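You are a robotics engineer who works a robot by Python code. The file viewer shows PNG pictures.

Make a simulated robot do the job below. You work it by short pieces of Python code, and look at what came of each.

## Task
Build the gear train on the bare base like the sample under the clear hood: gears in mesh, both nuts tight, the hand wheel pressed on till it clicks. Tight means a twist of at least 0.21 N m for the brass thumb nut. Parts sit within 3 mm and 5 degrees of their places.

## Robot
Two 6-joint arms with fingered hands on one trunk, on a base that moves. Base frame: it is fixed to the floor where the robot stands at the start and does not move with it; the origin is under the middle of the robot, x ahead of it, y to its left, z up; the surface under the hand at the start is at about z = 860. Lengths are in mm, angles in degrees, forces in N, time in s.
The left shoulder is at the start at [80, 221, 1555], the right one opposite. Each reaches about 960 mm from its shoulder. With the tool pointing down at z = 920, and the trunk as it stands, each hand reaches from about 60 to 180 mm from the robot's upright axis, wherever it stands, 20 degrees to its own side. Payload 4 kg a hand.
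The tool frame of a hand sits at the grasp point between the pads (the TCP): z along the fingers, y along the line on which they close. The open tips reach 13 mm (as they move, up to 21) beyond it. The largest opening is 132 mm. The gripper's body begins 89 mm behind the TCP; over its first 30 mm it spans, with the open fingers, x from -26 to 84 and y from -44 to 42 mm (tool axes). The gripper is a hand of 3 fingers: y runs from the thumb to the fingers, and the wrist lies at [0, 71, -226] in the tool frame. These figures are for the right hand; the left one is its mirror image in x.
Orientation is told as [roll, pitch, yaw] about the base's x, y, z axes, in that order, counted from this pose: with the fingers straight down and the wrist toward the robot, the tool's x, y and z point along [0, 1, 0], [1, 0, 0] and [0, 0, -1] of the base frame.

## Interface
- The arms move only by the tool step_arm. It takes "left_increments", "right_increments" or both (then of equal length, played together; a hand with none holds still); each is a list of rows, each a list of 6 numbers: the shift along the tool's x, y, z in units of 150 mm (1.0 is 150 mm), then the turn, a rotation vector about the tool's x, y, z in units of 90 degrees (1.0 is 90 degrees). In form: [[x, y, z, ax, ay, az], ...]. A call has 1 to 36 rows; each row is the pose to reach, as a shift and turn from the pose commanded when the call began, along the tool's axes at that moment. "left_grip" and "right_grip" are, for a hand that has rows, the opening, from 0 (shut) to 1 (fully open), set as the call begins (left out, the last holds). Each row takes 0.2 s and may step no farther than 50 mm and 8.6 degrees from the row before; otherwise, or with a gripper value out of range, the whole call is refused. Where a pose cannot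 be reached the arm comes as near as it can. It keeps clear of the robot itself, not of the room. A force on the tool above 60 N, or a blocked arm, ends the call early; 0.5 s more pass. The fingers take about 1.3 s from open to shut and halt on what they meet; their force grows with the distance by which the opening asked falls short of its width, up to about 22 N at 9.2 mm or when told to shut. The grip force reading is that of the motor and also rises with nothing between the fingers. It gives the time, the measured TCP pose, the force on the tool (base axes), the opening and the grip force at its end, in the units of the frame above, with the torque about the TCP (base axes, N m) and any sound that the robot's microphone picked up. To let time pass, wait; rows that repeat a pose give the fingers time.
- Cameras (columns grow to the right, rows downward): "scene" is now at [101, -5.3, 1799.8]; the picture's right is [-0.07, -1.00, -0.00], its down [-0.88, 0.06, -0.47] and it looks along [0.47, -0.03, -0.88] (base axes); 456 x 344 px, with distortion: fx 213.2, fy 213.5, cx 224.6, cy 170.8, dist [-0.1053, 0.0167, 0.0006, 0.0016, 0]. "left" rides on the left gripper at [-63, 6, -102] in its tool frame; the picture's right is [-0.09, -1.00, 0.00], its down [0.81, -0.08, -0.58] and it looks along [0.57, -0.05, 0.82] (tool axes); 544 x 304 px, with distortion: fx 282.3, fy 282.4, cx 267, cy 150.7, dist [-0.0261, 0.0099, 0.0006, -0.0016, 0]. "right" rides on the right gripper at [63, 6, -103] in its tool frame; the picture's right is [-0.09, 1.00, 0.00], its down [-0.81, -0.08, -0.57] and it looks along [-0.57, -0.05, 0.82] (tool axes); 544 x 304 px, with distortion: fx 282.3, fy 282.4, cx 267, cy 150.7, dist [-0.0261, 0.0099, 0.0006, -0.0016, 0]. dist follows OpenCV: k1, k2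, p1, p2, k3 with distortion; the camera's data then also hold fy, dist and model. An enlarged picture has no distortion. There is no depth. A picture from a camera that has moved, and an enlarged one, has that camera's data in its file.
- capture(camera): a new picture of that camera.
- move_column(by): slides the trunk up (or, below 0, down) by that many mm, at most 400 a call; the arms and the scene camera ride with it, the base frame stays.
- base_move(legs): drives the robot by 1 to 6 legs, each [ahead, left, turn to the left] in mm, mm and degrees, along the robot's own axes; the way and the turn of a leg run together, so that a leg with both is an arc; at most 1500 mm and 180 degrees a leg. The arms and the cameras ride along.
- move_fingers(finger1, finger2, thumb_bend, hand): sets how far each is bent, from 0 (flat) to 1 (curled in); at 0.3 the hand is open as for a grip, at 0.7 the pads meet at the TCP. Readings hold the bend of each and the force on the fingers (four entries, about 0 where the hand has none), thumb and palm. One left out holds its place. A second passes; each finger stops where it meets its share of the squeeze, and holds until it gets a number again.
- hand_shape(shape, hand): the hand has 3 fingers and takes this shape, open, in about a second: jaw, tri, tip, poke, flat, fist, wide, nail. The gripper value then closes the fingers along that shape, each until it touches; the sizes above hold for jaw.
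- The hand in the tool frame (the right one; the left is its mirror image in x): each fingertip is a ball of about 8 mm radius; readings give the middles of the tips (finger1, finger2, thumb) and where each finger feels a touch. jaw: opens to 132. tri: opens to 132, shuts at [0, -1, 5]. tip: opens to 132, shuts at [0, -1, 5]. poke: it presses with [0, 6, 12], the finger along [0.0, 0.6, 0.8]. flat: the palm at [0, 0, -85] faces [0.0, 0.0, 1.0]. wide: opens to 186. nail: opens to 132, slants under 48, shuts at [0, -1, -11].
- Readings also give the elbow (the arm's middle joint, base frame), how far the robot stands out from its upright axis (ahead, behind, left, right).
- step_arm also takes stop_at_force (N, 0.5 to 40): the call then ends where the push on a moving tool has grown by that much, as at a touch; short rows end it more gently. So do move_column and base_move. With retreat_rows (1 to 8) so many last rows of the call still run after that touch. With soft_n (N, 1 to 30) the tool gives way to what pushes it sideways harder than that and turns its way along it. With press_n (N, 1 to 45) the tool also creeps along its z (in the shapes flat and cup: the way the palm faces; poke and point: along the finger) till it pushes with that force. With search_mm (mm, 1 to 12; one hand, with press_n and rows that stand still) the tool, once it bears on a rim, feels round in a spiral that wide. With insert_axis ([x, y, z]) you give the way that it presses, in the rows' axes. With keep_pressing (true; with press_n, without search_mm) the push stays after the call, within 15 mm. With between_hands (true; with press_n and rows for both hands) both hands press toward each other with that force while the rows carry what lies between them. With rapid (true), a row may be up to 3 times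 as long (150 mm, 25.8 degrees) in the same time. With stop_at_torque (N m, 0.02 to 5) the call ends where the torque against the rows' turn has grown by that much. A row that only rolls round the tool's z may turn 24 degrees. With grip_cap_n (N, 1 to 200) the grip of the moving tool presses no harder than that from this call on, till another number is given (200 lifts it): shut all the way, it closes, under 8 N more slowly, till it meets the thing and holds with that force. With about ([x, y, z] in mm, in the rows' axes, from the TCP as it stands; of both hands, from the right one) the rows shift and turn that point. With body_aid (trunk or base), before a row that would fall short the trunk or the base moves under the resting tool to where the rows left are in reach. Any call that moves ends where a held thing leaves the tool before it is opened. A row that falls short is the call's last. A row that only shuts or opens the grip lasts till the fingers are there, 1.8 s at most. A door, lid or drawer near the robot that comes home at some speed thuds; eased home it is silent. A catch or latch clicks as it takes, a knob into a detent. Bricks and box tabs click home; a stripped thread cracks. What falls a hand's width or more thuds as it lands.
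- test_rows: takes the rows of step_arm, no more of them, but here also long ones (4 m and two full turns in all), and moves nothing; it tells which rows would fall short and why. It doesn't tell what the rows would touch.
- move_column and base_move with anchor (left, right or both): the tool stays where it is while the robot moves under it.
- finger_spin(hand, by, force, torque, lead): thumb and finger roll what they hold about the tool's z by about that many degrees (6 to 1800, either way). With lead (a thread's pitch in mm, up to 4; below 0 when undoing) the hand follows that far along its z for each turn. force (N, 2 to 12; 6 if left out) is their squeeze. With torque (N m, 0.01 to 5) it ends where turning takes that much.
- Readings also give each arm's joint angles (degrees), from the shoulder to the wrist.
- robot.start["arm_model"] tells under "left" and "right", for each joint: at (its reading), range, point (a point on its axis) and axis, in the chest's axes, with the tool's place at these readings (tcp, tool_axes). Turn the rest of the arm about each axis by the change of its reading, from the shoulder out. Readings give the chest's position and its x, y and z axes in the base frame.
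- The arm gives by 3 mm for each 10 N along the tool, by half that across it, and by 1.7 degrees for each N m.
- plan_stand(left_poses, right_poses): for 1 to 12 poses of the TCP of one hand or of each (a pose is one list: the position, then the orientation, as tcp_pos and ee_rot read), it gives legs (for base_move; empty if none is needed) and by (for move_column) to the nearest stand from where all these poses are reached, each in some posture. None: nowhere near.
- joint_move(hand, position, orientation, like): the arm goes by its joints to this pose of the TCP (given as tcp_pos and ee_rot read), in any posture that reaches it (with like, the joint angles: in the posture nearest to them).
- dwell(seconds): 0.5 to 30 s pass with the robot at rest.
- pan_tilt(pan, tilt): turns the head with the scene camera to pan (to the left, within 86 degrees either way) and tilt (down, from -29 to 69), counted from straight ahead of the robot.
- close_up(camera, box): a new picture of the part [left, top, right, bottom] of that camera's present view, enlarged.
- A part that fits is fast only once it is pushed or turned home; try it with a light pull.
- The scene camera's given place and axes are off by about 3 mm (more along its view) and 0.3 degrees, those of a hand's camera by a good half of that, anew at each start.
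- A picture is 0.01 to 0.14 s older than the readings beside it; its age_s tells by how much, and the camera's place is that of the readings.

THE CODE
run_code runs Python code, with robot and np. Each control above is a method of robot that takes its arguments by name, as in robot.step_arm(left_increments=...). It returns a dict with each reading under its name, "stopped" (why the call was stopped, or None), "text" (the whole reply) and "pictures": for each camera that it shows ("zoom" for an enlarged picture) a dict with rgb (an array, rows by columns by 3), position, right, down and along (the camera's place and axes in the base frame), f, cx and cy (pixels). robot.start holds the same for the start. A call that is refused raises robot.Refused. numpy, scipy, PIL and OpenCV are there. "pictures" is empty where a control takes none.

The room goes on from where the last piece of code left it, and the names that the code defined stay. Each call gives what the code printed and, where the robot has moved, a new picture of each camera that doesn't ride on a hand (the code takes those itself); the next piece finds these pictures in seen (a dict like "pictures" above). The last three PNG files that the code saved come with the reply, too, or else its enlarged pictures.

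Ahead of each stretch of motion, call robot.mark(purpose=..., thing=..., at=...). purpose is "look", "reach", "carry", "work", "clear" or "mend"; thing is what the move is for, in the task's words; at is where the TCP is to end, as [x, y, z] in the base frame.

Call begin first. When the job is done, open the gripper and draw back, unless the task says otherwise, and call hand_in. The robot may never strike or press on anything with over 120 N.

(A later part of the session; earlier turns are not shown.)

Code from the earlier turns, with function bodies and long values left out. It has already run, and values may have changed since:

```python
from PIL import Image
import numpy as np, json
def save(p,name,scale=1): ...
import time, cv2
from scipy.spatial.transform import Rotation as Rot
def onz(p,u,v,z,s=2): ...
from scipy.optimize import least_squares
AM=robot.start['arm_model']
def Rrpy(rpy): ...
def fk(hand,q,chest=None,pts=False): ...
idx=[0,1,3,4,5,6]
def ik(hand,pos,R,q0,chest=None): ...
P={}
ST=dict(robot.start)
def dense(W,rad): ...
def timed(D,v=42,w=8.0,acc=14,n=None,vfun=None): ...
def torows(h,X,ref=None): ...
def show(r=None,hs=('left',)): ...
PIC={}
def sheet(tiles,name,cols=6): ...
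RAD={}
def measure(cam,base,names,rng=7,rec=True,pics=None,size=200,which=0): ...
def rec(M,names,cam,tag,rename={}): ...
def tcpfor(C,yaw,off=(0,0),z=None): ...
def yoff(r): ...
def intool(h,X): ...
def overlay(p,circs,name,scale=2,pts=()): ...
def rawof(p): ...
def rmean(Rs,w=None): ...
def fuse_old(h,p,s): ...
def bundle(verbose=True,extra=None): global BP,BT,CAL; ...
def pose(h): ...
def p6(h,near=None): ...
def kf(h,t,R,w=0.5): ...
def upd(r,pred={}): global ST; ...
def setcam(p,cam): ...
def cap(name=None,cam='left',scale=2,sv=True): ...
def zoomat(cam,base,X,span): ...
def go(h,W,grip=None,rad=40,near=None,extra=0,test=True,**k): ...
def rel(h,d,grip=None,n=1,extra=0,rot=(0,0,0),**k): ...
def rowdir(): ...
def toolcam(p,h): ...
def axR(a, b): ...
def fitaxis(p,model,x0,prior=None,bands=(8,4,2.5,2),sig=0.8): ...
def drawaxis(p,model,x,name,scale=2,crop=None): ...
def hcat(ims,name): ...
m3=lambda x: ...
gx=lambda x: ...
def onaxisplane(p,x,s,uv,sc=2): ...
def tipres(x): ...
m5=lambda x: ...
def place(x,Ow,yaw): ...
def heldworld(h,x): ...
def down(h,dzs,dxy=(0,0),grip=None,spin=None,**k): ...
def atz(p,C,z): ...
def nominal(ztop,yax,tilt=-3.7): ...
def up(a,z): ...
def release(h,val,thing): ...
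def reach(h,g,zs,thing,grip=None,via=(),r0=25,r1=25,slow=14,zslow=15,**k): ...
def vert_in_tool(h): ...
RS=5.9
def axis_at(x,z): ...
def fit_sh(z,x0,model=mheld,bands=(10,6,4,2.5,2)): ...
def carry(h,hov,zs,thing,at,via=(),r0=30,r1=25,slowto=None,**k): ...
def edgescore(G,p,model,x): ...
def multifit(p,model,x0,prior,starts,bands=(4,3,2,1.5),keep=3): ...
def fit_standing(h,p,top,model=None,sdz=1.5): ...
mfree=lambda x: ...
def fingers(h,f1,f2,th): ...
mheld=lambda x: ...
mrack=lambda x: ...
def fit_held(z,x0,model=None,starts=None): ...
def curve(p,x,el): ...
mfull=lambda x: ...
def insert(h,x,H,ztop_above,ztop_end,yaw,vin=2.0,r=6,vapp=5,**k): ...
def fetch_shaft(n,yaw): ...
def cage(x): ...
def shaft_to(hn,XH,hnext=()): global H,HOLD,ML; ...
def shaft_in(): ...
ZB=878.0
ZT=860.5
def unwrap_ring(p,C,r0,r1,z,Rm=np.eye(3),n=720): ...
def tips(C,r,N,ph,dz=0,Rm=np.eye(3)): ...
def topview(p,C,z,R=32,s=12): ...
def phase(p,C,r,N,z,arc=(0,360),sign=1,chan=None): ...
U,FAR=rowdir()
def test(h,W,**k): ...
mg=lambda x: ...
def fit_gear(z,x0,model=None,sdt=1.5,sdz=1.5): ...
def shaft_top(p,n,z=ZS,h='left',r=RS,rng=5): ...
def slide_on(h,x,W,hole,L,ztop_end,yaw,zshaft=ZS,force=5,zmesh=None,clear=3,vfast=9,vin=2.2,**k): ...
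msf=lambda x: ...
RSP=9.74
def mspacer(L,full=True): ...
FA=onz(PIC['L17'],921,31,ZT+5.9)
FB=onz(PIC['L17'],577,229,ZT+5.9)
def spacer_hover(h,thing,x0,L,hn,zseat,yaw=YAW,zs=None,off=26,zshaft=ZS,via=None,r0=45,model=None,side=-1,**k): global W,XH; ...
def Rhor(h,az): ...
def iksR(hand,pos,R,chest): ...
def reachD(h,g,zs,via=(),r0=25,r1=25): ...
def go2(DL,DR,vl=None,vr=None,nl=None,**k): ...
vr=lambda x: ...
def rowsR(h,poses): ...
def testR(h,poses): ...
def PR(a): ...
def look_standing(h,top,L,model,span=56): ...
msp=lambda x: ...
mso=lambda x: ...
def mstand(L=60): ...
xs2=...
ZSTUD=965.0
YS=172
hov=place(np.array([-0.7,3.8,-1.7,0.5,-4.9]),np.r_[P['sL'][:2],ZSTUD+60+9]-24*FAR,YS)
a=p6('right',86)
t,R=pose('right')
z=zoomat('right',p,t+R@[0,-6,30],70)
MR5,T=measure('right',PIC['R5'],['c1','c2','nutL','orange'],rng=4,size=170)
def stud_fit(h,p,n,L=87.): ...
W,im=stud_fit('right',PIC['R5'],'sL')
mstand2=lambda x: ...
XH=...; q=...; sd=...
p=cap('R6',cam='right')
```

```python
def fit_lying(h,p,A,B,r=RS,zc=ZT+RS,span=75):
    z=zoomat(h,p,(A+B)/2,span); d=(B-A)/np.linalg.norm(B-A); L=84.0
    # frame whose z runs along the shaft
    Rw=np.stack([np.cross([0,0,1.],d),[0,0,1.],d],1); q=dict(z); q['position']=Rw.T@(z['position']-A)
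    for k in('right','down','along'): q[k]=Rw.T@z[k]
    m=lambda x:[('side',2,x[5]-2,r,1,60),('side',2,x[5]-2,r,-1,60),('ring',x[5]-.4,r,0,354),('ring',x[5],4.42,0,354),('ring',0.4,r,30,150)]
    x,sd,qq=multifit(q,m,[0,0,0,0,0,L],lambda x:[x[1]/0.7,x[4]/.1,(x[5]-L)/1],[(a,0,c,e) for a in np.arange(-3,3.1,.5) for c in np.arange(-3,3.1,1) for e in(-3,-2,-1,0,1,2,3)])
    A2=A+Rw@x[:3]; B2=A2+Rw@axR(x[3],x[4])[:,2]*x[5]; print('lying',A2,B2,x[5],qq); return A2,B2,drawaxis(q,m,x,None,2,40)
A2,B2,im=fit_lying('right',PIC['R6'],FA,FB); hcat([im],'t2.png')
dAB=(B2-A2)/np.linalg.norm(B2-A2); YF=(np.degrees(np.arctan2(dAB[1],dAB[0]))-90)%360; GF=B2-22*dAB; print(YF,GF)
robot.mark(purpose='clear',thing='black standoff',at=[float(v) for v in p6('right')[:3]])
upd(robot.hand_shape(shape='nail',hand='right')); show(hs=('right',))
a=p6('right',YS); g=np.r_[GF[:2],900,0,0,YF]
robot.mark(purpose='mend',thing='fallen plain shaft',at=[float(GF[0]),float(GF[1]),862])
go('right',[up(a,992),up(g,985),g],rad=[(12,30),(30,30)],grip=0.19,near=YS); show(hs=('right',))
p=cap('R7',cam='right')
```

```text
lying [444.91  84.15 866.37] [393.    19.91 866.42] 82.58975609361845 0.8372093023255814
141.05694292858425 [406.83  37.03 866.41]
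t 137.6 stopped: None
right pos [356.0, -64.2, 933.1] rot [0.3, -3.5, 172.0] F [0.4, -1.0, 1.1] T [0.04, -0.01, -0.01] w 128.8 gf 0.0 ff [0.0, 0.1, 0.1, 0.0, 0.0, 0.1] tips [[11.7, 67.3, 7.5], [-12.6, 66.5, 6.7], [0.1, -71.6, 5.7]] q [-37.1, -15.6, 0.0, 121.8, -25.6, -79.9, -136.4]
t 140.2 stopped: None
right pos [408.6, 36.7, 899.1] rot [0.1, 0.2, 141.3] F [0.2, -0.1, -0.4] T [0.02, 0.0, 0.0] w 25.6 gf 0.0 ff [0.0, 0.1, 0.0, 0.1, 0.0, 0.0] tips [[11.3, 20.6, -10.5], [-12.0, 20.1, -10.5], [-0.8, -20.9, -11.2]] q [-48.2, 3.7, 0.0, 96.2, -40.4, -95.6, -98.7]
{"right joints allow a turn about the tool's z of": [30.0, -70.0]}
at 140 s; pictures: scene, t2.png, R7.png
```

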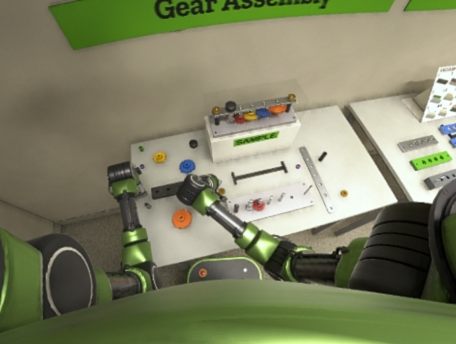

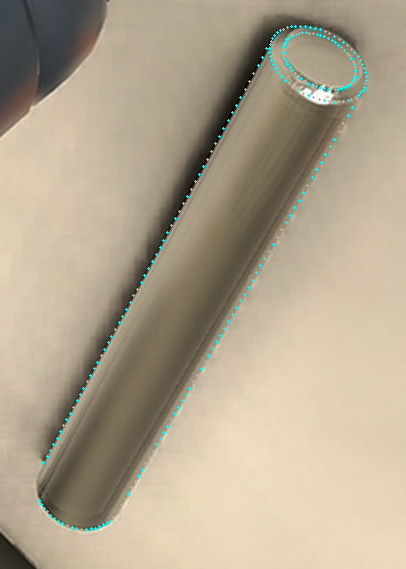

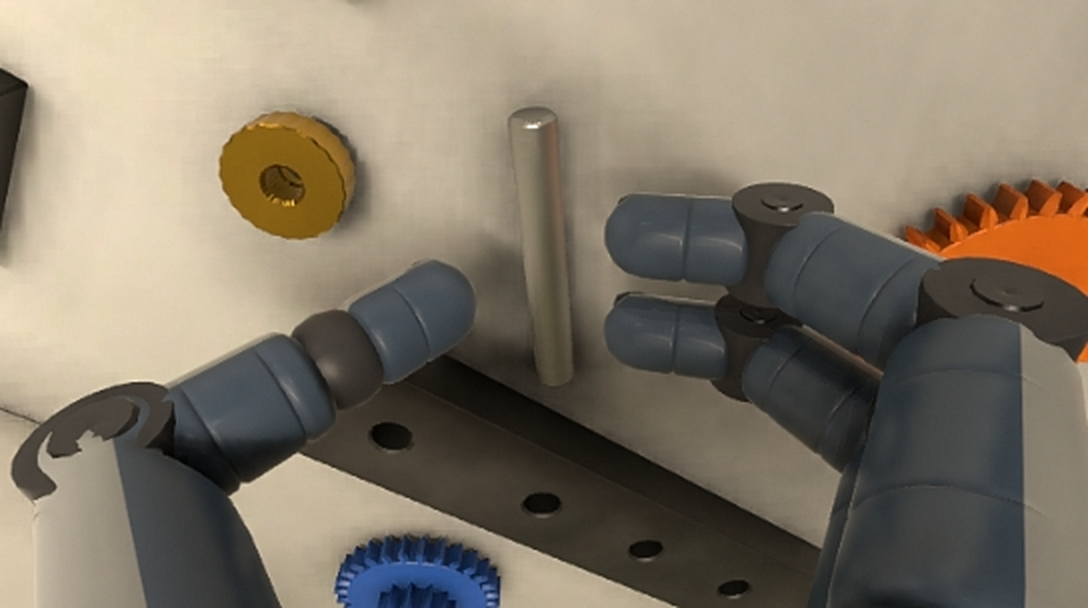

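```python
A3,B3,im=fit_lying('right',PIC['R7'],A2,B2,span=80); hcat([im],'t2.png')
dAB=(B3-A3)/np.linalg.norm(B3-A3); YF=(np.degrees(np.arctan2(dAB[1],dAB[0]))-90)%360; GF=B3-22*dAB; print(YF,GF,intool('right',GF))
g=tcpfor(GF,YF,(0,-0.3),863.0)
go('right',[up(g,880),g],rad=8,v=14,acc=6,near=YF); show(hs=('right',))
r=rel('right',[0,0,0],extra=3,press_n=3); show(hs=('right',)); print(r['text'][-400:])
p=cap('R8',cam='right')
```

```text
lying [446.3   85.61 866.39] [394.58  21.79 866.45] 82.14721433371102 0.8217054263565892
140.97914534014768 [408.43  38.88 866.43] [-1.77  0.76 32.41]
t 141.5 stopped: None
right pos [407.3, 37.8, 864.0] rot [-0.1, 0.0, 140.9] F [-0.1, -0.5, 1.3] T [0.03, 0.0, 0.01] w 25.6 gf 0.1 ff [0.1, 0.1, 0.0, 0.0, 0.0, 0.0] tips [[11.3, 20.6, -10.5], [-12.0, 20.1, -10.5], [-0.8, -20.9, -11.2]] q [-48.2, 3.7, 0.0, 90.3, -39.9, -91.3, -94.6]
{"right joints allow a turn about the tool's z of": [40.0, -70.0]}
t 142.8 stopped: None
right pos [408.3, 38.8, 858.6] rot [-0.2, -0.1, 140.9] F [0.5, 0.6, 0.4] T [0.01, -0.01, -0.02] w 25.6 gf 0.1 ff [0.0, 0.1, 0.0, 0.0, 0.0, 0.0] tips [[11.3, 20.6, -10.5], [-12.0, 20.1, -10.5], [-0.8, -20.9, -11.2]] q [-48.2, 3.8, 0.0, 89.5, -39.9, -90.7, -94.1]
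{'left_mean force': [-0.2, -0.16, 0.1], 'right_mean force': [-0.03, -0.16, -0.01], "right joints allow a turn about the tool's z of": [40.0, -70.0]}
0.0, 89.5, -39.9, -90.7, -94.1]
right_elbow: [120.5, -175.0, 1106.3]
right joints allow a turn about the tool's z of: [40.0, -70.0]
trunk travel left (down, up): [-728.0, 112.0]
robot x, y, heading: [-4.0, -3.5, -0.1]
stands out: [544.0, 290.0, 424.0, 321.0]
chest position: [2.6, 1.3, 1475.3]
chest axes: [[1.0, 0.0, -0.0016], [0.0, 1.0, -0.0008], [0.0016, 0.0008, 1.0]]
head pan, tilt: [-4.0, 61.6]
at 143 s; pictures: scene, t2.png, R8.png
```

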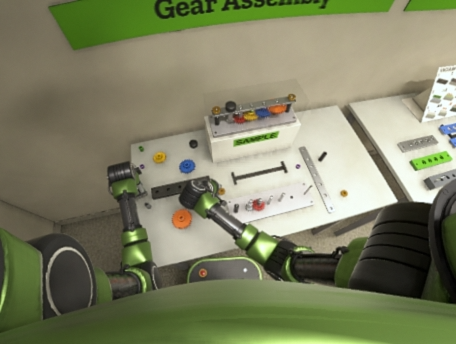

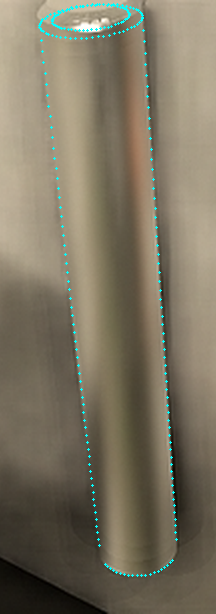

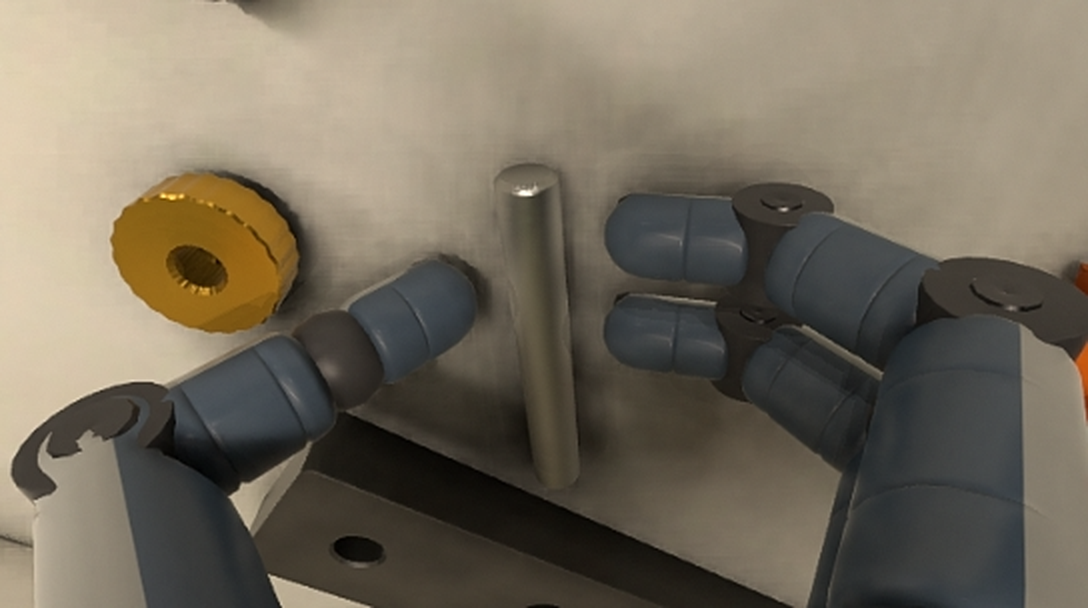

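```python
r=rel('right',[0,0,0],extra=3,press_n=3); show(hs=('right',))
p=cap('R8',cam='right',sv=False); t,R=pose('right'); z=zoomat('right',p,t+R@[0,0,-8],60); save(z,'t.png',2)
```

```text
t 143.7 stopped: None
right pos [407.3, 39.2, 858.5] rot [-0.2, 0.1, 140.9] F [-0.1, -1.4, 4.4] T [-0.05, -0.08, -0.03] w 25.8 gf 0.1 ff [0.0, 0.0, 0.0, 0.0, 4.2, 0.1] tips [[11.3, 20.6, -10.5], [-12.0, 20.1, -10.5], [-0.6, -21.0, -13.3]] q [-48.2, 3.9, 0.0, 89.1, -40.1, -90.5, -93.9]
{'left_mean force': [-0.03, 0.08, 0.24], 'right_mean force': [0.33, -0.27, 1.79], 'right_touch': [None, None, [0.9, -20.1, -1.9]], "right joints allow a turn about the tool's z of": [40.0, -70.0]}
at 144 s; pictures: scene, t.png
```

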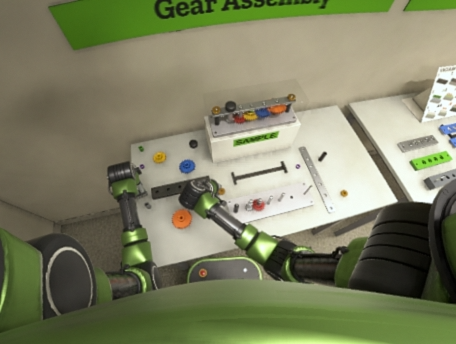

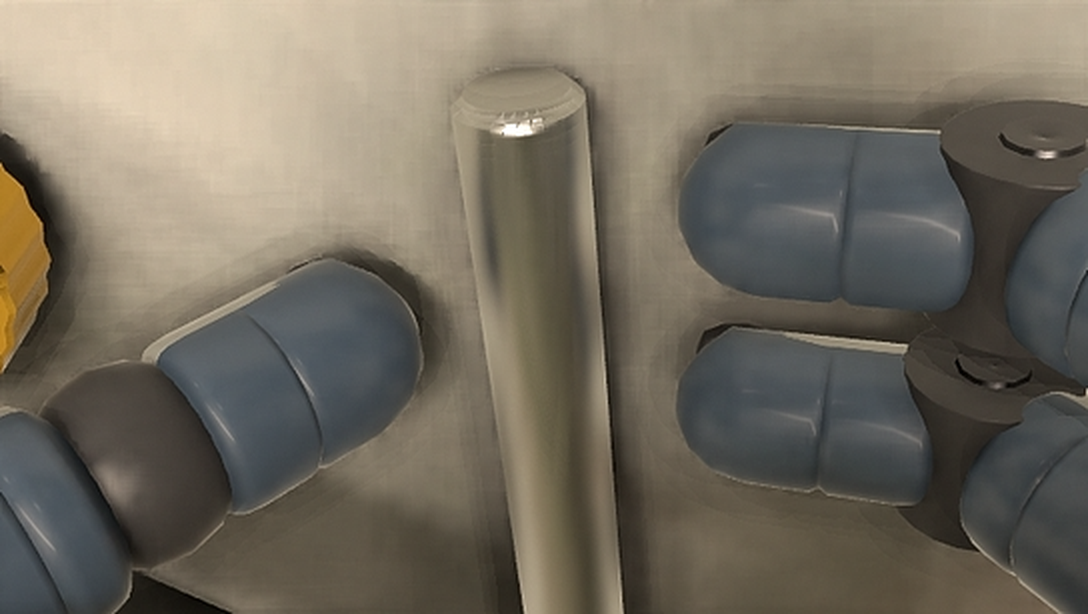

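```python
r=rel('right',[0,0,0],extra=8,grip=0.0,press_n=3,grip_cap_n=5); show(hs=('right',))
p=cap('R8',cam='right',sv=False); t,R=pose('right'); z=zoomat('right',p,t+R@[-8,0,-8],66); save(z,'t.png',2)
```

```text
t 146.7 stopped: None
right pos [407.0, 39.1, 858.1] rot [-0.2, 0.0, 140.9] F [0.1, -0.7, 2.0] T [0.01, -0.01, 0.02] w 8.6 gf 5.1 ff [1.6, 2.7, 0.0, 0.1, 4.9, 0.0] tips [[11.8, 11.2, -11.4], [-11.8, 10.7, -10.5], [-0.4, -12.7, -12.6]] q [-48.2, 3.8, 0.0, 89.2, -39.9, -90.4, -94.0]
{'left_mean force': [-0.14, 0.0, 0.02], 'right_mean force': [0.33, -0.26, 2.61], 'right_touch': [[12.3, 4.3, -9.0], [-11.1, 4.7, -9.2], [0.3, -5.8, -10.3]], "right joints allow a turn about the tool's z of": [40.0, -70.0]}
at 147 s; pictures: scene, t.png
```

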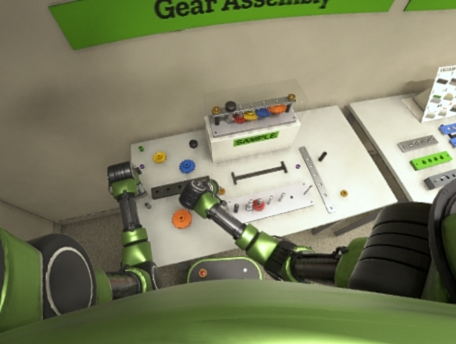

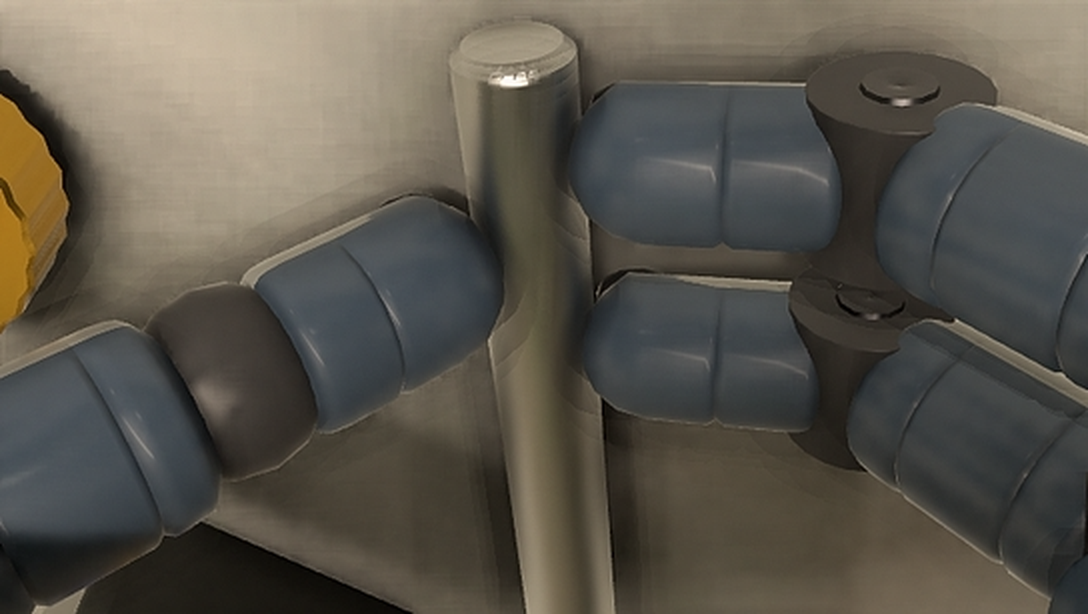

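```python
PIC['n0']=z
down('right',[-3,-7,-10]); r=upd(robot.dwell(seconds=0.7)); show(hs=('right',))
p=cap('R9',cam='right',sv=False); t,R=pose('right'); z=zoomat('right',p,t+R@[-8,0,-8],66); PIC['n1']=z; save(z,'t.png',2)
```

```text
STOPPED stopped in row 3 (right hand): the held thing left the tool; the commanded pose is now the measured one
t 148.9 stopped: None
right pos [407.8, 38.2, 867.9] rot [-0.2, 0.0, 140.9] F [0.2, -0.1, 1.4] T [0.02, 0.0, -0.01] w 0.2 gf 5.4 ff [0.0, 1.9, 0.0, 0.0, 2.2, 0.0] tips [[12.6, 5.8, -12.2], [-12.0, 4.7, -12.4], [0.5, -5.6, -13.4]] q [-48.2, 3.8, 0.0, 90.9, -40.0, -91.7, -94.9]
{'left_mean force': [0.07, -0.13, 0.04], 'right_mean force': [0.06, 0.17, 1.89], 'right_touch': [None, [-8.6, 1.0, -6.6], [-3.0, -1.9, -6.4]]}
at 149 s; pictures: scene, t.png
```

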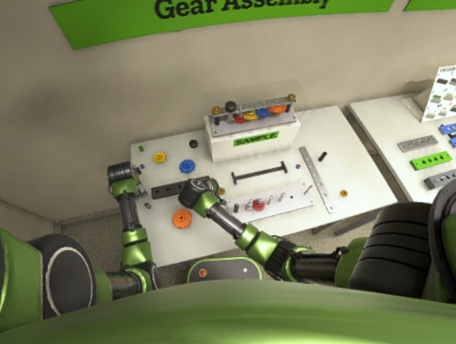

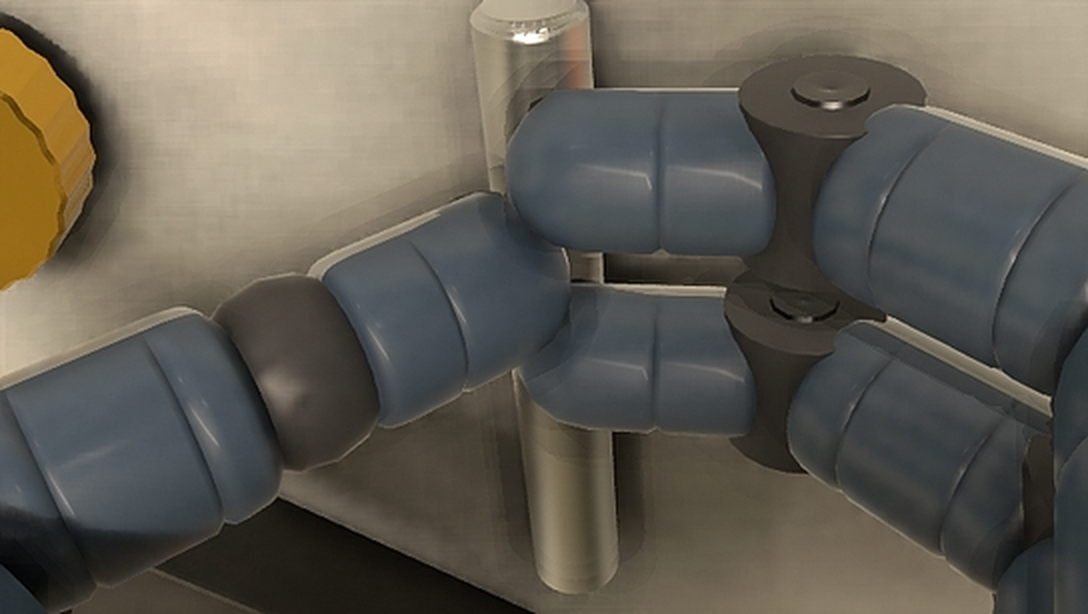

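```python
GM=(A3+B3)/2
robot.mark(purpose='mend',thing='fallen plain shaft',at=[float(GM[0]),float(GM[1]),874])
a=p6('right',YF); g=tcpfor(GM,YF,(0,-0.6),912)
go('right',[up(a,885),g],rad=10,v=20,acc=8,near=YF)
upd(robot.hand_shape(shape='jaw',hand='right')); show(hs=('right',))
p=cap('R10',cam='right',sv=False)
A4,B4,im=fit_lying('right',PIC['R10'],A3,B3,span=80); hcat([im],'t2.png'); save(p,'t.png',2)
```

```text
t 151.5 stopped: None
right pos [420.8, 54.8, 911.8] rot [-0.2, 0.0, 140.9] F [-0.6, -0.5, -1.3] T [0.02, 0.02, -0.04] w 130.3 gf 0.1 ff [0.0, 0.0, 0.0, 0.0, 0.2, 0.1] tips [[12.0, 66.7, 6.4], [-11.7, 68.9, 7.2], [0.2, -73.1, 5.0]] q [-48.4, 7.0, 0.0, 94.3, -40.3, -97.0, -99.1]
lying [443.05  88.44 866.88] [389.97  24.43 866.96] 83.15940273963929 0.875968992248062
at 152 s; pictures: scene, t2.png, t.png
```

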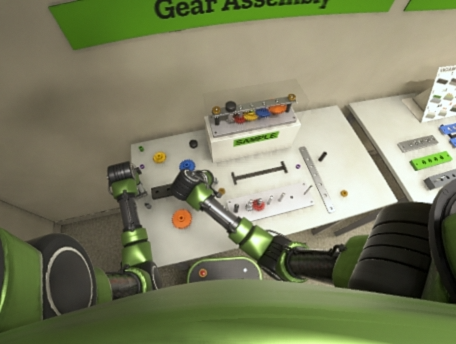

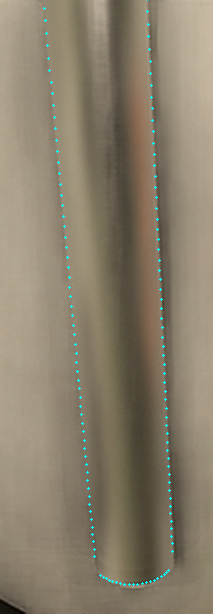

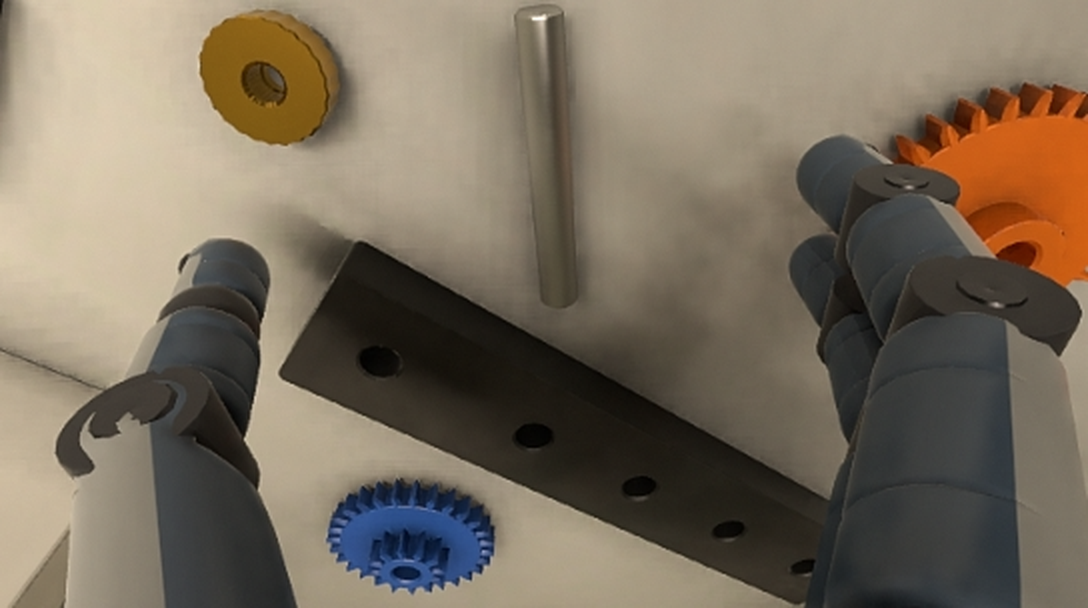

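```python
dAB=(B4-A4)/np.linalg.norm(B4-A4); YF=(np.degrees(np.arctan2(dAB[1],dAB[0]))-90)%360; GM=(A4+B4)/2; print(YF,GM)
ch=np.array(ST['chest position'])
HANDPTS=np.array([[0,0,13],[42,0,8],[-42,0,8],[28,70,-45],[-28,70,-45],[0,-70,-45],[84,6,-95],[-28,0,-138],[28,0,-138],[40,71,-226],[-40,71,-226],[0,115,-226]])
def jointpath(h,qa,qb,N=14,zmin=985,lim=5,extra=None):
    rg=np.array(AM[h]['range'])[idx]; t=np.linspace(0,1,N)[1:-1,None]; B=np.stack([(3*t*(1-t)**2)[:,0],(3*t*t*(1-t))[:,0]],1)
    Q=lambda c,tt=t,BB=B:qa[idx]+(qb-qa)[idx]*tt+BB@c.reshape(2,6)
    def full(y): q=np.zeros(7); q[idx]=y; return q
    def f(c):
        out=[c*0.03]; ps=[]
        for y in Q(c):
            p,R=fk(h,full(y),ch); X=p+HANDPTS@R.T; ps.append(p)
            out+=[np.maximum(0,zmin-X[:,2])*0.5,np.maximum(0,rg[:,0]+lim-y),np.maximum(0,y-rg[:,1]+lim),np.maximum(0,X[:,0]-560)*0.3]
        ps=np.array([fk(h,qa,ch)[0]]+ps+[fk(h,qb,ch)[0]]); out.append(np.diff(ps,2,axis=0).ravel()*0.1)
        return np.concatenate(out)
    s=least_squares(f,np.zeros(12),max_nfev=25)
    tt=np.linspace(0,1,120)[:,None]; BB=np.stack([(3*tt*(1-tt)**2)[:,0],(3*tt*tt*(1-tt))[:,0]],1)
    return [full(y) for y in Q(s.x,tt,BB)]
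AZ=5
Rh=Rhor('right',AZ); pos5=np.r_[P['h5'][:2],1025]-8*Rh[:,2]
qa,_=ik('right',np.r_[GM[:2],990],Rrpy([0,0,YF]),ST['right_joint angles'],ch); qb,e=ik('right',pos5,Rh,[56,-22,0,86,87,-95,-26],ch); print(qa,qb,e)
t0=time.time(); QS=jointpath('right',qa,qb,zmin=976); print(time.time()-t0)
PS=[fk('right',q,ch) for q in QS]
for q,(p_,R_) in list(zip(QS,PS))[::10]: print(np.round(q[idx]),np.round(p_),'z',R_[:,2],'low',round((p_+HANDPTS@R_.T)[:,2].min()))
print(testR('right',[PR(np.r_[GM[:2],874,0,0,YF])]+PS[::6]+[PS[-1],(pos5-[0,0,60],Rh),(pos5-[0,0,118],Rh)]))
```

```text
140.32878814013117 [416.51  56.44 866.92]
[ -48.35    9.67    0.    104.16  -42.14 -106.81 -107.26] [  62.38  -25.9     0.    105.93   86.9  -107.12  -10.44] 4.349182575184532e-13
1.5891222953796387
[ -48.   10.  104.  -42. -107. -107.] [417.  56. 990.] z [-0. -0. -1.] low 977
[ -40.    7.  109.  -32. -108. -101.] [428.  30. 992.] z [-0.04  0.19 -0.98] low 979
[ -31.    4.  113.  -22. -109.  -94.] [436.   3. 995.] z [-0.03  0.36 -0.93] low 982
[ -21.    1.  116.  -12. -109.  -87.] [443. -26. 999.] z [ 0.01  0.52 -0.85] low 986
[ -12.   -2.  119.   -1. -110.  -79.] [ 446.  -56. 1004.] z [ 0.1   0.64 -0.76] low 993
[  -2.   -5.  120.    9. -110.  -70.] [ 448.  -87. 1009.] z [ 0.22  0.73 -0.65] low 985
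[   8.   -8.  120.   19. -110.  -61.] [ 447. -118. 1014.] z [ 0.36  0.77 -0.54] low 979
[  17.  -11.  120.   30. -110.  -52.] [ 444. -150. 1018.] z [ 0.51  0.75 -0.42] low 976
[  27.  -14.  119.   41. -110.  -43.] [ 439. -182. 1021.] z [ 0.65  0.69 -0.32] low 978
[  36.  -18.  117.   52. -109.  -34.] [ 431. -214. 1023.] z [ 0.79  0.58 -0.22] low 984
[  46.  -21.  114.   64. -108.  -26.] [ 421. -246. 1025.] z [ 0.89  0.43 -0.14] low 988
[  55.  -23.  110.   76. -108.  -17.] [ 406. -278. 1026.] z [ 0.96  0.26 -0.06] low 985
right hand would fall short: row 20, 21, 22, 23, 24 (row 20: joint 5 at its end (1 is at the shoulder); short by 22.0 mm and 332.0 degrees; another posture of the arm reaches the last pose; with body_aid the robot looks for a place from which the rows are in reach)
at 152 s; pictures: scene
```

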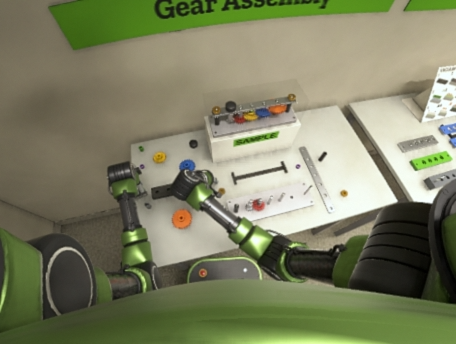

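```python
def rowsR(h,poses):
    p0,R0_=pose(h); out=[]; prev=np.zeros(3)
    for p,R in poses:
        v=Rot.from_matrix(R0_.T@R).as_rotvec(degrees=True); n=np.linalg.norm(v)
        if n>90:
            v2=v*(n-360)/n
            if np.linalg.norm(v2-prev)<np.linalg.norm(v-prev): v=v2
        prev=v; out.append(np.r_[R0_.T@(np.array(p)-p0)/150,v/90].tolist())
    return out
print(testR('right',[PR(np.r_[GM[:2],874,0,0,YF])]+PS[::6]+[PS[-1],(pos5-[0,0,60],Rh),(pos5-[0,0,90],Rh),(pos5-[0,0,122],Rh),(pos5-[0,0,115]-45*Rh[:,2],Rh)]))
print(ik('right',pos5-[0,0,120],Rh,qb,ch))
```

```text
right hand would fall short: row 26 (row 26: joint 5 at its end (1 is at the shoulder); short by 6.0 mm and 0.0 degrees; another posture of the arm reaches the last pose; with body_aid the robot looks for a place from which the rows are in reach)
(array([  62.38,  -17.74,    0.  ,   78.17,   81.22, -105.07,  -30.73]), np.float64(3.2592065267985855e-13))
at 152 s; pictures: scene
```

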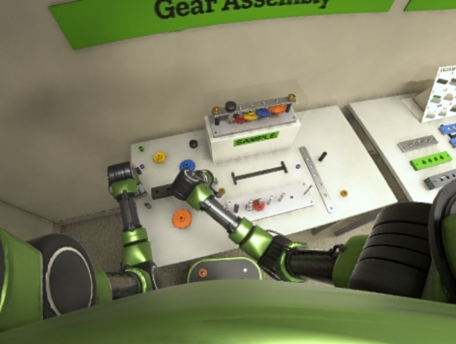

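```python
g=tcpfor(GM,YF,(0,-0.6),875.5); a=p6('right',YF)
X=np.array([a+(up(g,903)-a)*f for f in(0.2,0.45,0.7,1)]+[up(g,z_) for z_ in(897,890,883,878,875.5)])
r=robot.step_arm(right_increments=torows('right',X),right_grip=0.19,grip_cap_n=12); upd(r,{'right':PR(X[-1])}); show(hs=('right',))
r=rel('right',[0,0,0],extra=4,press_n=3); show(hs=('right',))
p=cap('R8',cam='right',sv=False); t,R=pose('right'); z=zoomat('right',p,t+R@[0,0,5],70); save(z,'t.png',2)
```

```text
t 154.0 stopped: None
right pos [416.4, 57.0, 875.2] rot [0.0, -0.2, 140.4] F [0.6, 0.0, -0.6] T [-0.02, 0.01, -0.02] w 26.3 gf 0.1 ff [0.0, 0.0, 0.0, 0.0, 0.0, 0.0] tips [[11.8, 20.9, 4.8], [-11.8, 20.1, 4.6], [-0.3, -21.7, 3.9]] q [-49.0, 6.8, 0.0, 88.5, -40.0, -93.1, -94.5]
{"right joints allow a turn about the tool's z of": [40.0, -70.0]}
t 155.3 stopped: None
right pos [416.2, 57.1, 873.7] rot [0.0, -0.1, 140.4] F [-0.8, -0.3, 2.5] T [-0.04, -0.02, 0.0] w 25.2 gf 0.0 ff [0.2, 0.1, 0.0, 0.0, 1.5, 0.0] tips [[11.8, 20.9, 4.8], [-11.8, 20.1, 4.6], [-0.3, -21.7, 3.9]] q [-49.1, 6.9, 0.0, 88.3, -40.1, -93.0, -94.3]
{'left_mean force': [0.05, -0.05, 0.06], 'right_mean force': [-0.2, -0.24, 3.04], 'right_touch': [[12.2, 19.8, 15.2], None, [0.3, -23.2, 14.5]], "right joints allow a turn about the tool's z of": [40.0, -70.0]}
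at 155 s; pictures: scene, t.png
```

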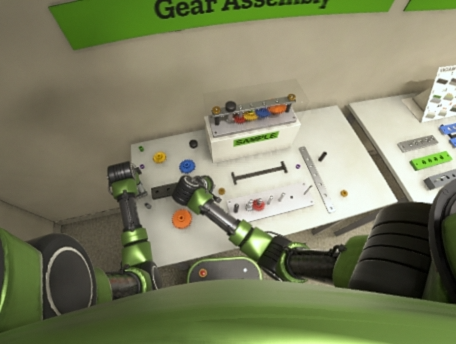

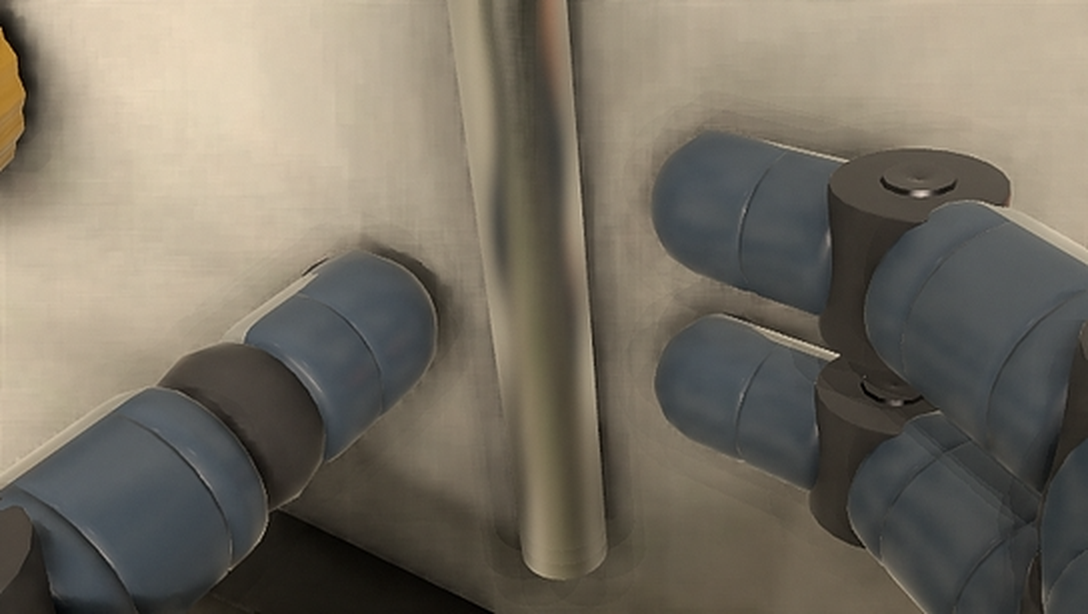

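```python
r=rel('right',[0,0,0],extra=6,grip=0.0,press_n=4,grip_cap_n=8); show(hs=('right',))
p=cap('R8',cam='right',sv=False); t,R=pose('right'); z=zoomat('right',p,t+R@[0,0,5],70); PIC['n0']=z
down('right',[-2,-4,-7]); r=upd(robot.dwell(seconds=1.0)); show(hs=('right',))
p=cap('R9',cam='right',sv=False); t,R=pose('right'); z=zoomat('right',p,t+R@[0,0,5],70); PIC['n1']=z
hcat([Image.fromarray(PIC[k]['rgb']) for k in('n0','n1')],'t.png')
```

```text
t 157.1 stopped: None
right pos [416.0, 57.3, 873.4] rot [0.0, -0.2, 140.4] F [-1.4, 0.0, 3.5] T [0.01, 0.02, 0.0] w 7.8 gf 5.2 ff [2.2, 4.6, 0.0, 0.1, 7.0, 0.0] tips [[12.2, 11.0, 4.6], [-11.9, 11.0, 5.2], [-0.6, -11.5, 4.5]] q [-49.1, 6.9, 0.0, 88.3, -40.0, -93.0, -94.3]
{'left_mean force': [0.04, -0.11, -0.03], 'right_mean force': [-0.08, 0.02, 4.06], 'right_touch': [[12.2, 5.0, 7.0], [-10.5, 6.8, 9.0], [0.2, -6.6, 8.1]], "right joints allow a turn about the tool's z of": [40.0, -70.0]}
t 159.8 stopped: None
right pos [415.7, 56.8, 881.1] rot [0.0, -0.2, 140.4] F [-1.1, 0.2, 2.7] T [-0.01, 0.0, -0.03] w 2.4 gf 5.1 ff [1.5, 1.3, 0.0, 0.0, 2.3, 0.0] tips [[12.5, 7.4, 3.7], [-12.8, 6.9, 4.2], [0.2, -7.1, 2.1]] q [-49.0, 6.9, 0.0, 89.3, -40.1, -93.8, -95.0]
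{'left_mean force': [0.05, 0.11, 0.04], 'right_mean force': [-0.33, -0.13, 2.25], 'right_touch': [[13.1, 3.3, 11.1], [-10.7, 2.2, 9.9], [-1.2, -2.8, 9.4]]}
at 160 s; pictures: scene, t.png
```

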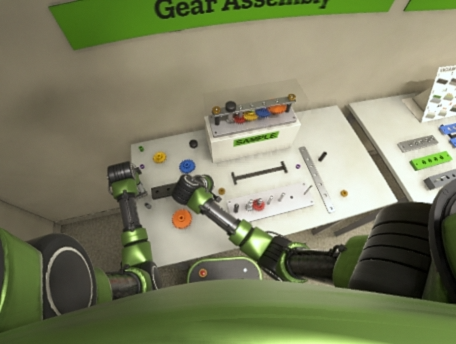

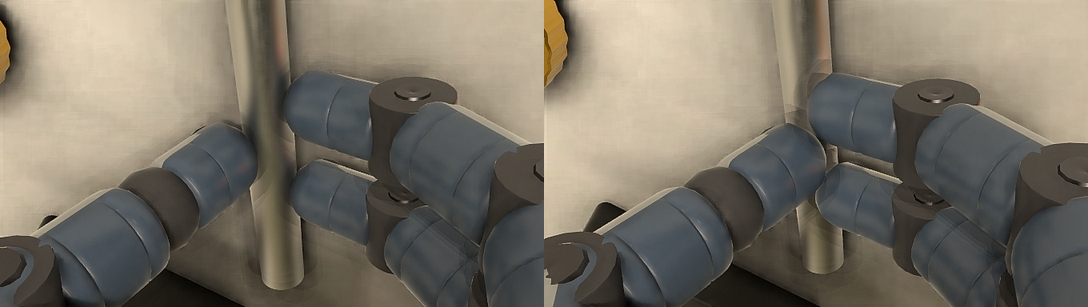

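```python
robot.mark(purpose='mend',thing='fallen plain shaft',at=[401,69,875])
rel('right',[0,0,0],grip=0.10)
a=p6('right',YF); R=Rrpy(a[3:]); b=up(a,875.3); c=b.copy(); c[:3]+=R[:,1]*22; c[2]=875.3
go('right',[b,c],rad=2,v=6,acc=3,near=YF,extra=1); show(hs=('right',))
p=cap('R11',cam='right')
```

```text
t 162.8 stopped: None
right pos [398.7, 69.8, 874.6] rot [0.0, 0.1, 140.4] F [0.6, -0.5, 1.8] T [-0.08, -0.04, 0.0] w 14.4 gf 0.0 ff [0.1, 0.0, 0.0, 0.1, 2.0, 0.0] tips [[11.8, 15.0, 4.6], [-11.7, 15.2, 4.6], [0.0, -15.3, 4.4]] q [-51.9, 6.8, 0.0, 88.5, -40.3, -94.9, -92.2]
{'right_touch': [None, None, [-0.3, -16.2, 12.7]], "right joints allow a turn about the tool's z of": [30.0, -70.0]}
at 163 s; pictures: scene, R11.png
```

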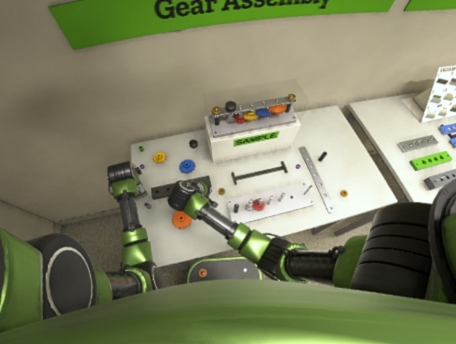

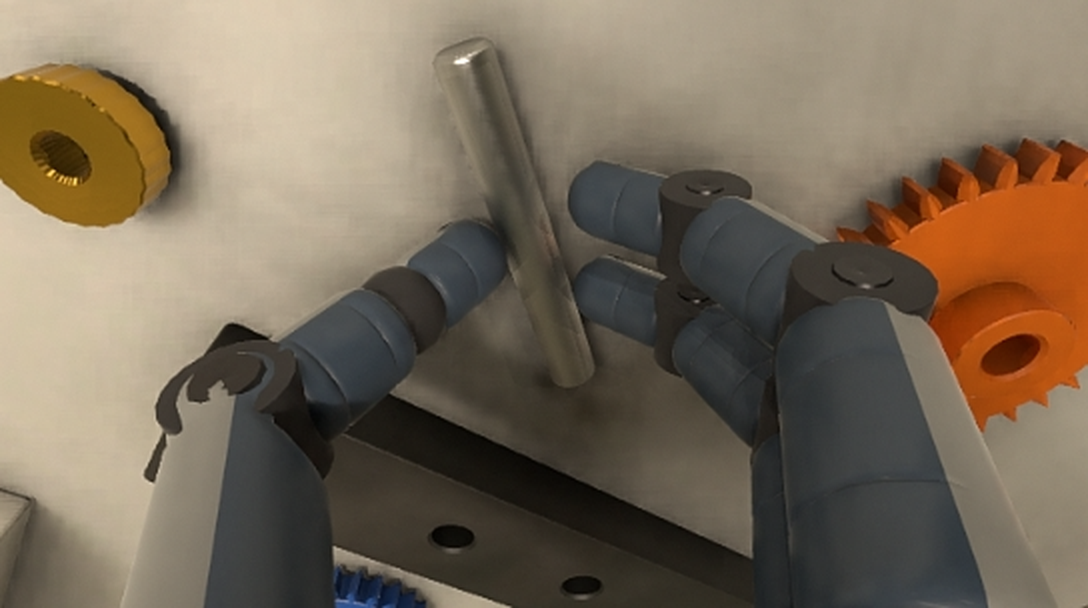

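```python
A5=onz(PIC['R11'],572,378,866); B5=onz(PIC['R11'],462,55,866); d5=(B5-A5)/np.linalg.norm(B5-A5); M5=(A5+B5)/2; print(A5,B5,np.linalg.norm(B5-A5))
az5=np.degrees(np.arctan2(d5[1],d5[0])); YE=az5-6.9; print(az5,YE)
rel('right',[0,0,0],grip=0.24)
XPU=nominal(3.0,2.2,0.0)
gr=place(XPU,np.r_[P['purpleR'][:2],872.5],150); print(gr)
a=p6('right',150); DR=dense([a,up(a,950),[470,-60,985,0,0,145],[500,-280,985,0,0,150],up(gr,930),gr],[(20,45),50,50,(40,30)]); vr=lambda x:14 if (x[2]<gr[2]+12 and x[1]<-300) else 46
gl=tcpfor(M5,YE,(6,-0.5),912); a=p6('left',YE)
DL=dense([a,up(a,935),up(gl,945),gl],[(25,40),(40,25)]); 
XR=timed(DR,vfun=vr,v=46); XL=timed(DL); n=max(len(XR),len(XL)+5); XR=timed(DR,vfun=vr,v=46,n=n); XL=np.vstack([[a]*(n-len(XL)),XL]); print(n,len(XL))
A=dict(left_increments=torows('left',XL),right_increments=torows('right',XR)); print(robot.test_rows(**A)['text'])
for xl_,xr_ in zip(XL,XR): print(np.round(xl_),np.round(xr_))
```

```text
[421.49 106.86 866.  ] [380.61  32.3  866.  ] 85.03321070918875
-118.72929481201236 -125.62929481201236
[ 550.22 -373.15  875.5     0.      0.    150.  ]
17 17
every row is in reach
left fingertips at the last pose, as now bent (base frame): [[371.0, 59.0, 907.0], [391.0, 45.0, 906.0], [410.0, 91.0, 908.0]]
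right fingertips at the last pose, as now bent (base frame): [[529.0, -375.0, 872.0], [541.0, -354.0, 872.0], [568.0, -383.0, 874.0]]
[ 477.  339.  881.   -0.   -5. -157.] [399.  71. 881.   0.  -0. 140.]
[ 477.  339.  881.   -0.   -5. -157.] [399.  71. 902.   0.  -0. 140.]
[ 477.  339.  881.   -0.   -5. -157.] [399.  70. 935.   0.  -0. 140.]
[ 477.  339.  881.   -0.   -5. -157.] [416.  38. 958.   0.  -0. 142.]
[ 477.  339.  881.   -0.   -5. -157.] [437.  -0. 969.   0.  -0. 143.]
[ 477.  339.  887.   -0.   -5. -157.] [457. -39. 979.   0.  -0. 144.]
[ 477.  339.  905.   -0.   -5. -157.] [472. -82. 984.   0.  -0. 145.]
[ 473.  327.  930.   -0.   -5. -155.] [ 479. -126.  985.    0.    0.  147.]
[ 462.  291.  937.   -0.   -4. -151.] [ 485. -171.  985.    0.    0.  148.]
[ 451.  254.  938.   -0.   -3. -147.] [ 491. -216.  985.    0.    0.  149.]
[ 439.  216.  940.   -0.   -3. -142.] [ 499. -260.  983.    0.    0.  149.]
[ 428.  179.  941.   -0.   -2. -138.] [ 512. -301.  971.    0.    0.  150.]
[ 417.  142.  942.   -0.   -1. -134.] [ 531. -337.  951.    0.    0.  150.]
[ 406.  105.  944.   -0.   -1. -129.] [ 546. -366.  926.    0.    0.  150.]
[ 397.   78.  935.   -0.   -0. -126.] [ 550. -373.  899.    0.    0.  150.]
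[ 396.   73.  918.    0.    0. -126.] [ 550. -373.  882.    0.    0.  150.]
[ 396.   73.  912.    0.    0. -126.] [ 550. -373.  876.    0.    0.  150.]
at 164 s; pictures: scene
```

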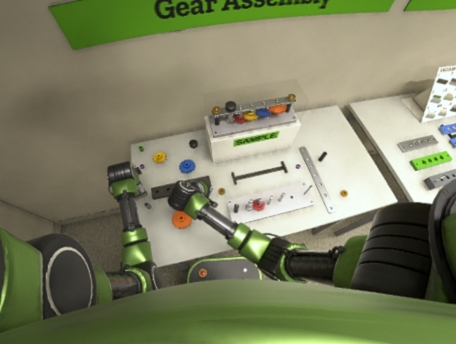

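```python
robot.mark(purpose='mend',thing='fallen plain shaft (left), purple spacer (right)',at=[float(v) for v in gl[:3]])
r=robot.step_arm(**A); upd(r,{'left':PR(XL[-1]),'right':PR(XR[-1])}); show(hs=('left','right'))
p=cap('L20'); 
mspR=lambda x:[('ring',0,7.2,0,354),('ring',1.1,6.1,100,260),('ring',0.2,RSP-0.1,0,354),('side',1,x[5]-1,RSP,1,8),('side',1,x[5]-1,RSP,-1,8),('ring',x[5]-.2,RSP,-80,80)]
xr,i2=look_standing('right',P['purpleR'],11.3,mspR,45); hcat([i2],'t.png')
```

```text
t 168.8 stopped: None
left pos [394.9, 70.8, 913.2] rot [0.0, 0.1, -125.5] F [-0.1, -0.3, -0.1] T [-0.02, -0.02, 0.0] w 30.8 gf 0.0 ff [0.1, 0.0, 0.0, 0.0, 0.1, 0.0] tips [[-11.8, 23.6, 4.8], [12.1, 24.4, 6.0], [-0.3, -24.7, 4.8]] q [-37.3, -5.8, 0.0, 108.8, -41.0, -100.9, -97.0]
right pos [550.0, -372.9, 875.5] rot [0.2, -0.2, 149.9] F [0.2, -0.8, -0.1] T [0.01, -0.01, -0.03] w 31.3 gf 0.0 ff [0.1, 0.0, 0.0, 0.0, 0.0, 0.0] tips [[12.2, 23.7, 5.0], [-11.9, 24.0, 5.2], [0.0, -24.8, 3.7]] q [15.9, 6.4, 0.0, 89.3, -11.0, -57.0, -163.1]
{"left joints allow a turn about the tool's z of": [70.0, -20.0], "right joints allow a turn about the tool's z of": [110.0, 0.0]}
right [ 0.05  3.12  2.45 -0.12 -0.09 11.71] [0.17 0.03 0.28 0.19 0.18 0.19] 0.88 [-1.33  0.78  2.4 ]
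at 169 s; pictures: scene, L20.png, t.png
```

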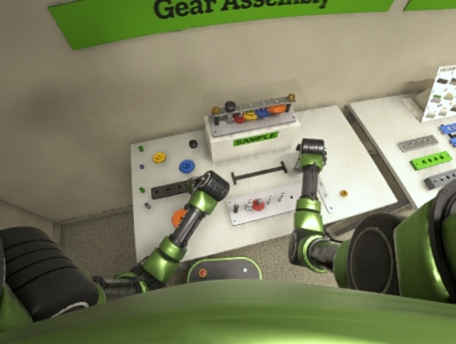

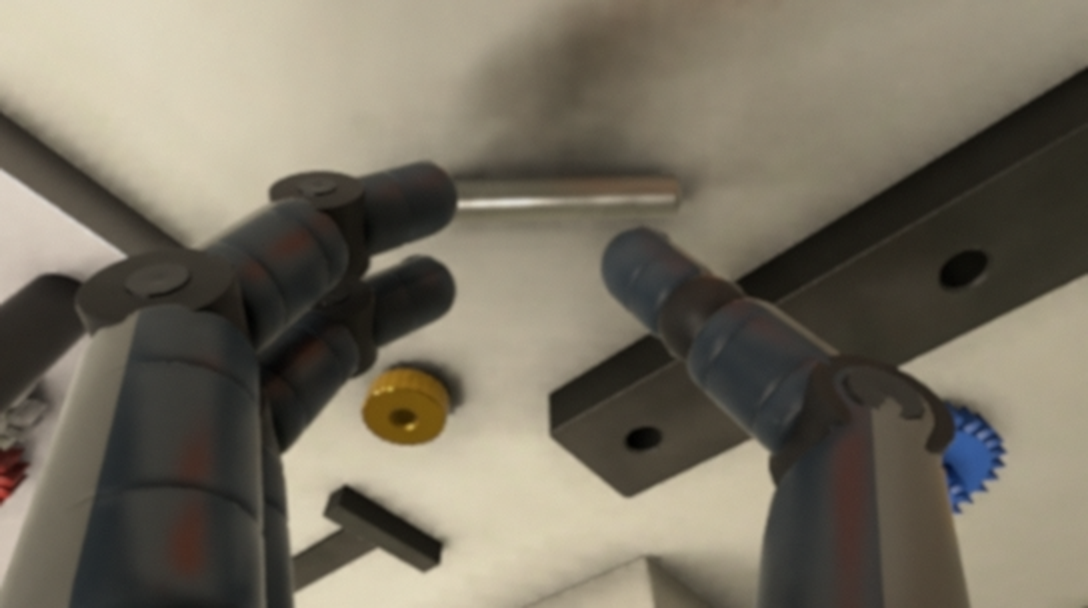

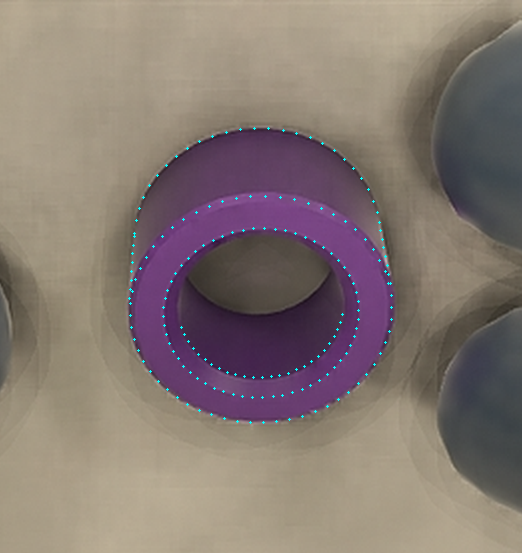

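```python
A6=onz(PIC['L20'],677,195,866); Q6=onz(PIC['L20'],465,197,866); d6=(Q6-A6)/np.linalg.norm(Q6-A6); az6=np.degrees(np.arctan2(d6[1],d6[0])); print(A6,A6-A5,az6)
M6=A6+d6*41.8; YE=az6-6.9
g=tcpfor(M6,YE,(6,-0.5),877); a=p6('left',YE); print(g)
X=np.array([a+(up(g,902)-a)*f for f in(0.2,0.45,0.7,1)]+[up(g,z_) for z_ in(895,887,881,877)])
r=robot.step_arm(left_increments=torows('left',X),left_grip=0.73); upd(r,{'left':PR(X[-1])}); show()
p=cap('L21')
```

```text
[419.56 105.03 866.  ] [-1.92 -1.83  0.  ] -119.48298772464322
[ 393.86   71.8   877.      0.      0.   -126.38]
t 170.9 stopped: None
left pos [394.5, 71.0, 878.0] rot [-0.1, 0.0, -126.5] F [0.3, 0.5, -1.0] T [-0.02, 0.03, 0.01] w 97.4 gf 0.1 ff [0.0, 0.1, 0.0, 0.0, 0.0, 0.1] tips [[-11.8, 56.0, 6.1], [11.4, 56.0, 5.5], [-0.2, -57.7, 4.2]] q [-37.4, -6.5, 0.0, 103.6, -40.3, -96.0, -94.0]
{"left joints allow a turn about the tool's z of": [70.0, -30.0]}
at 171 s; pictures: scene, L21.png
```

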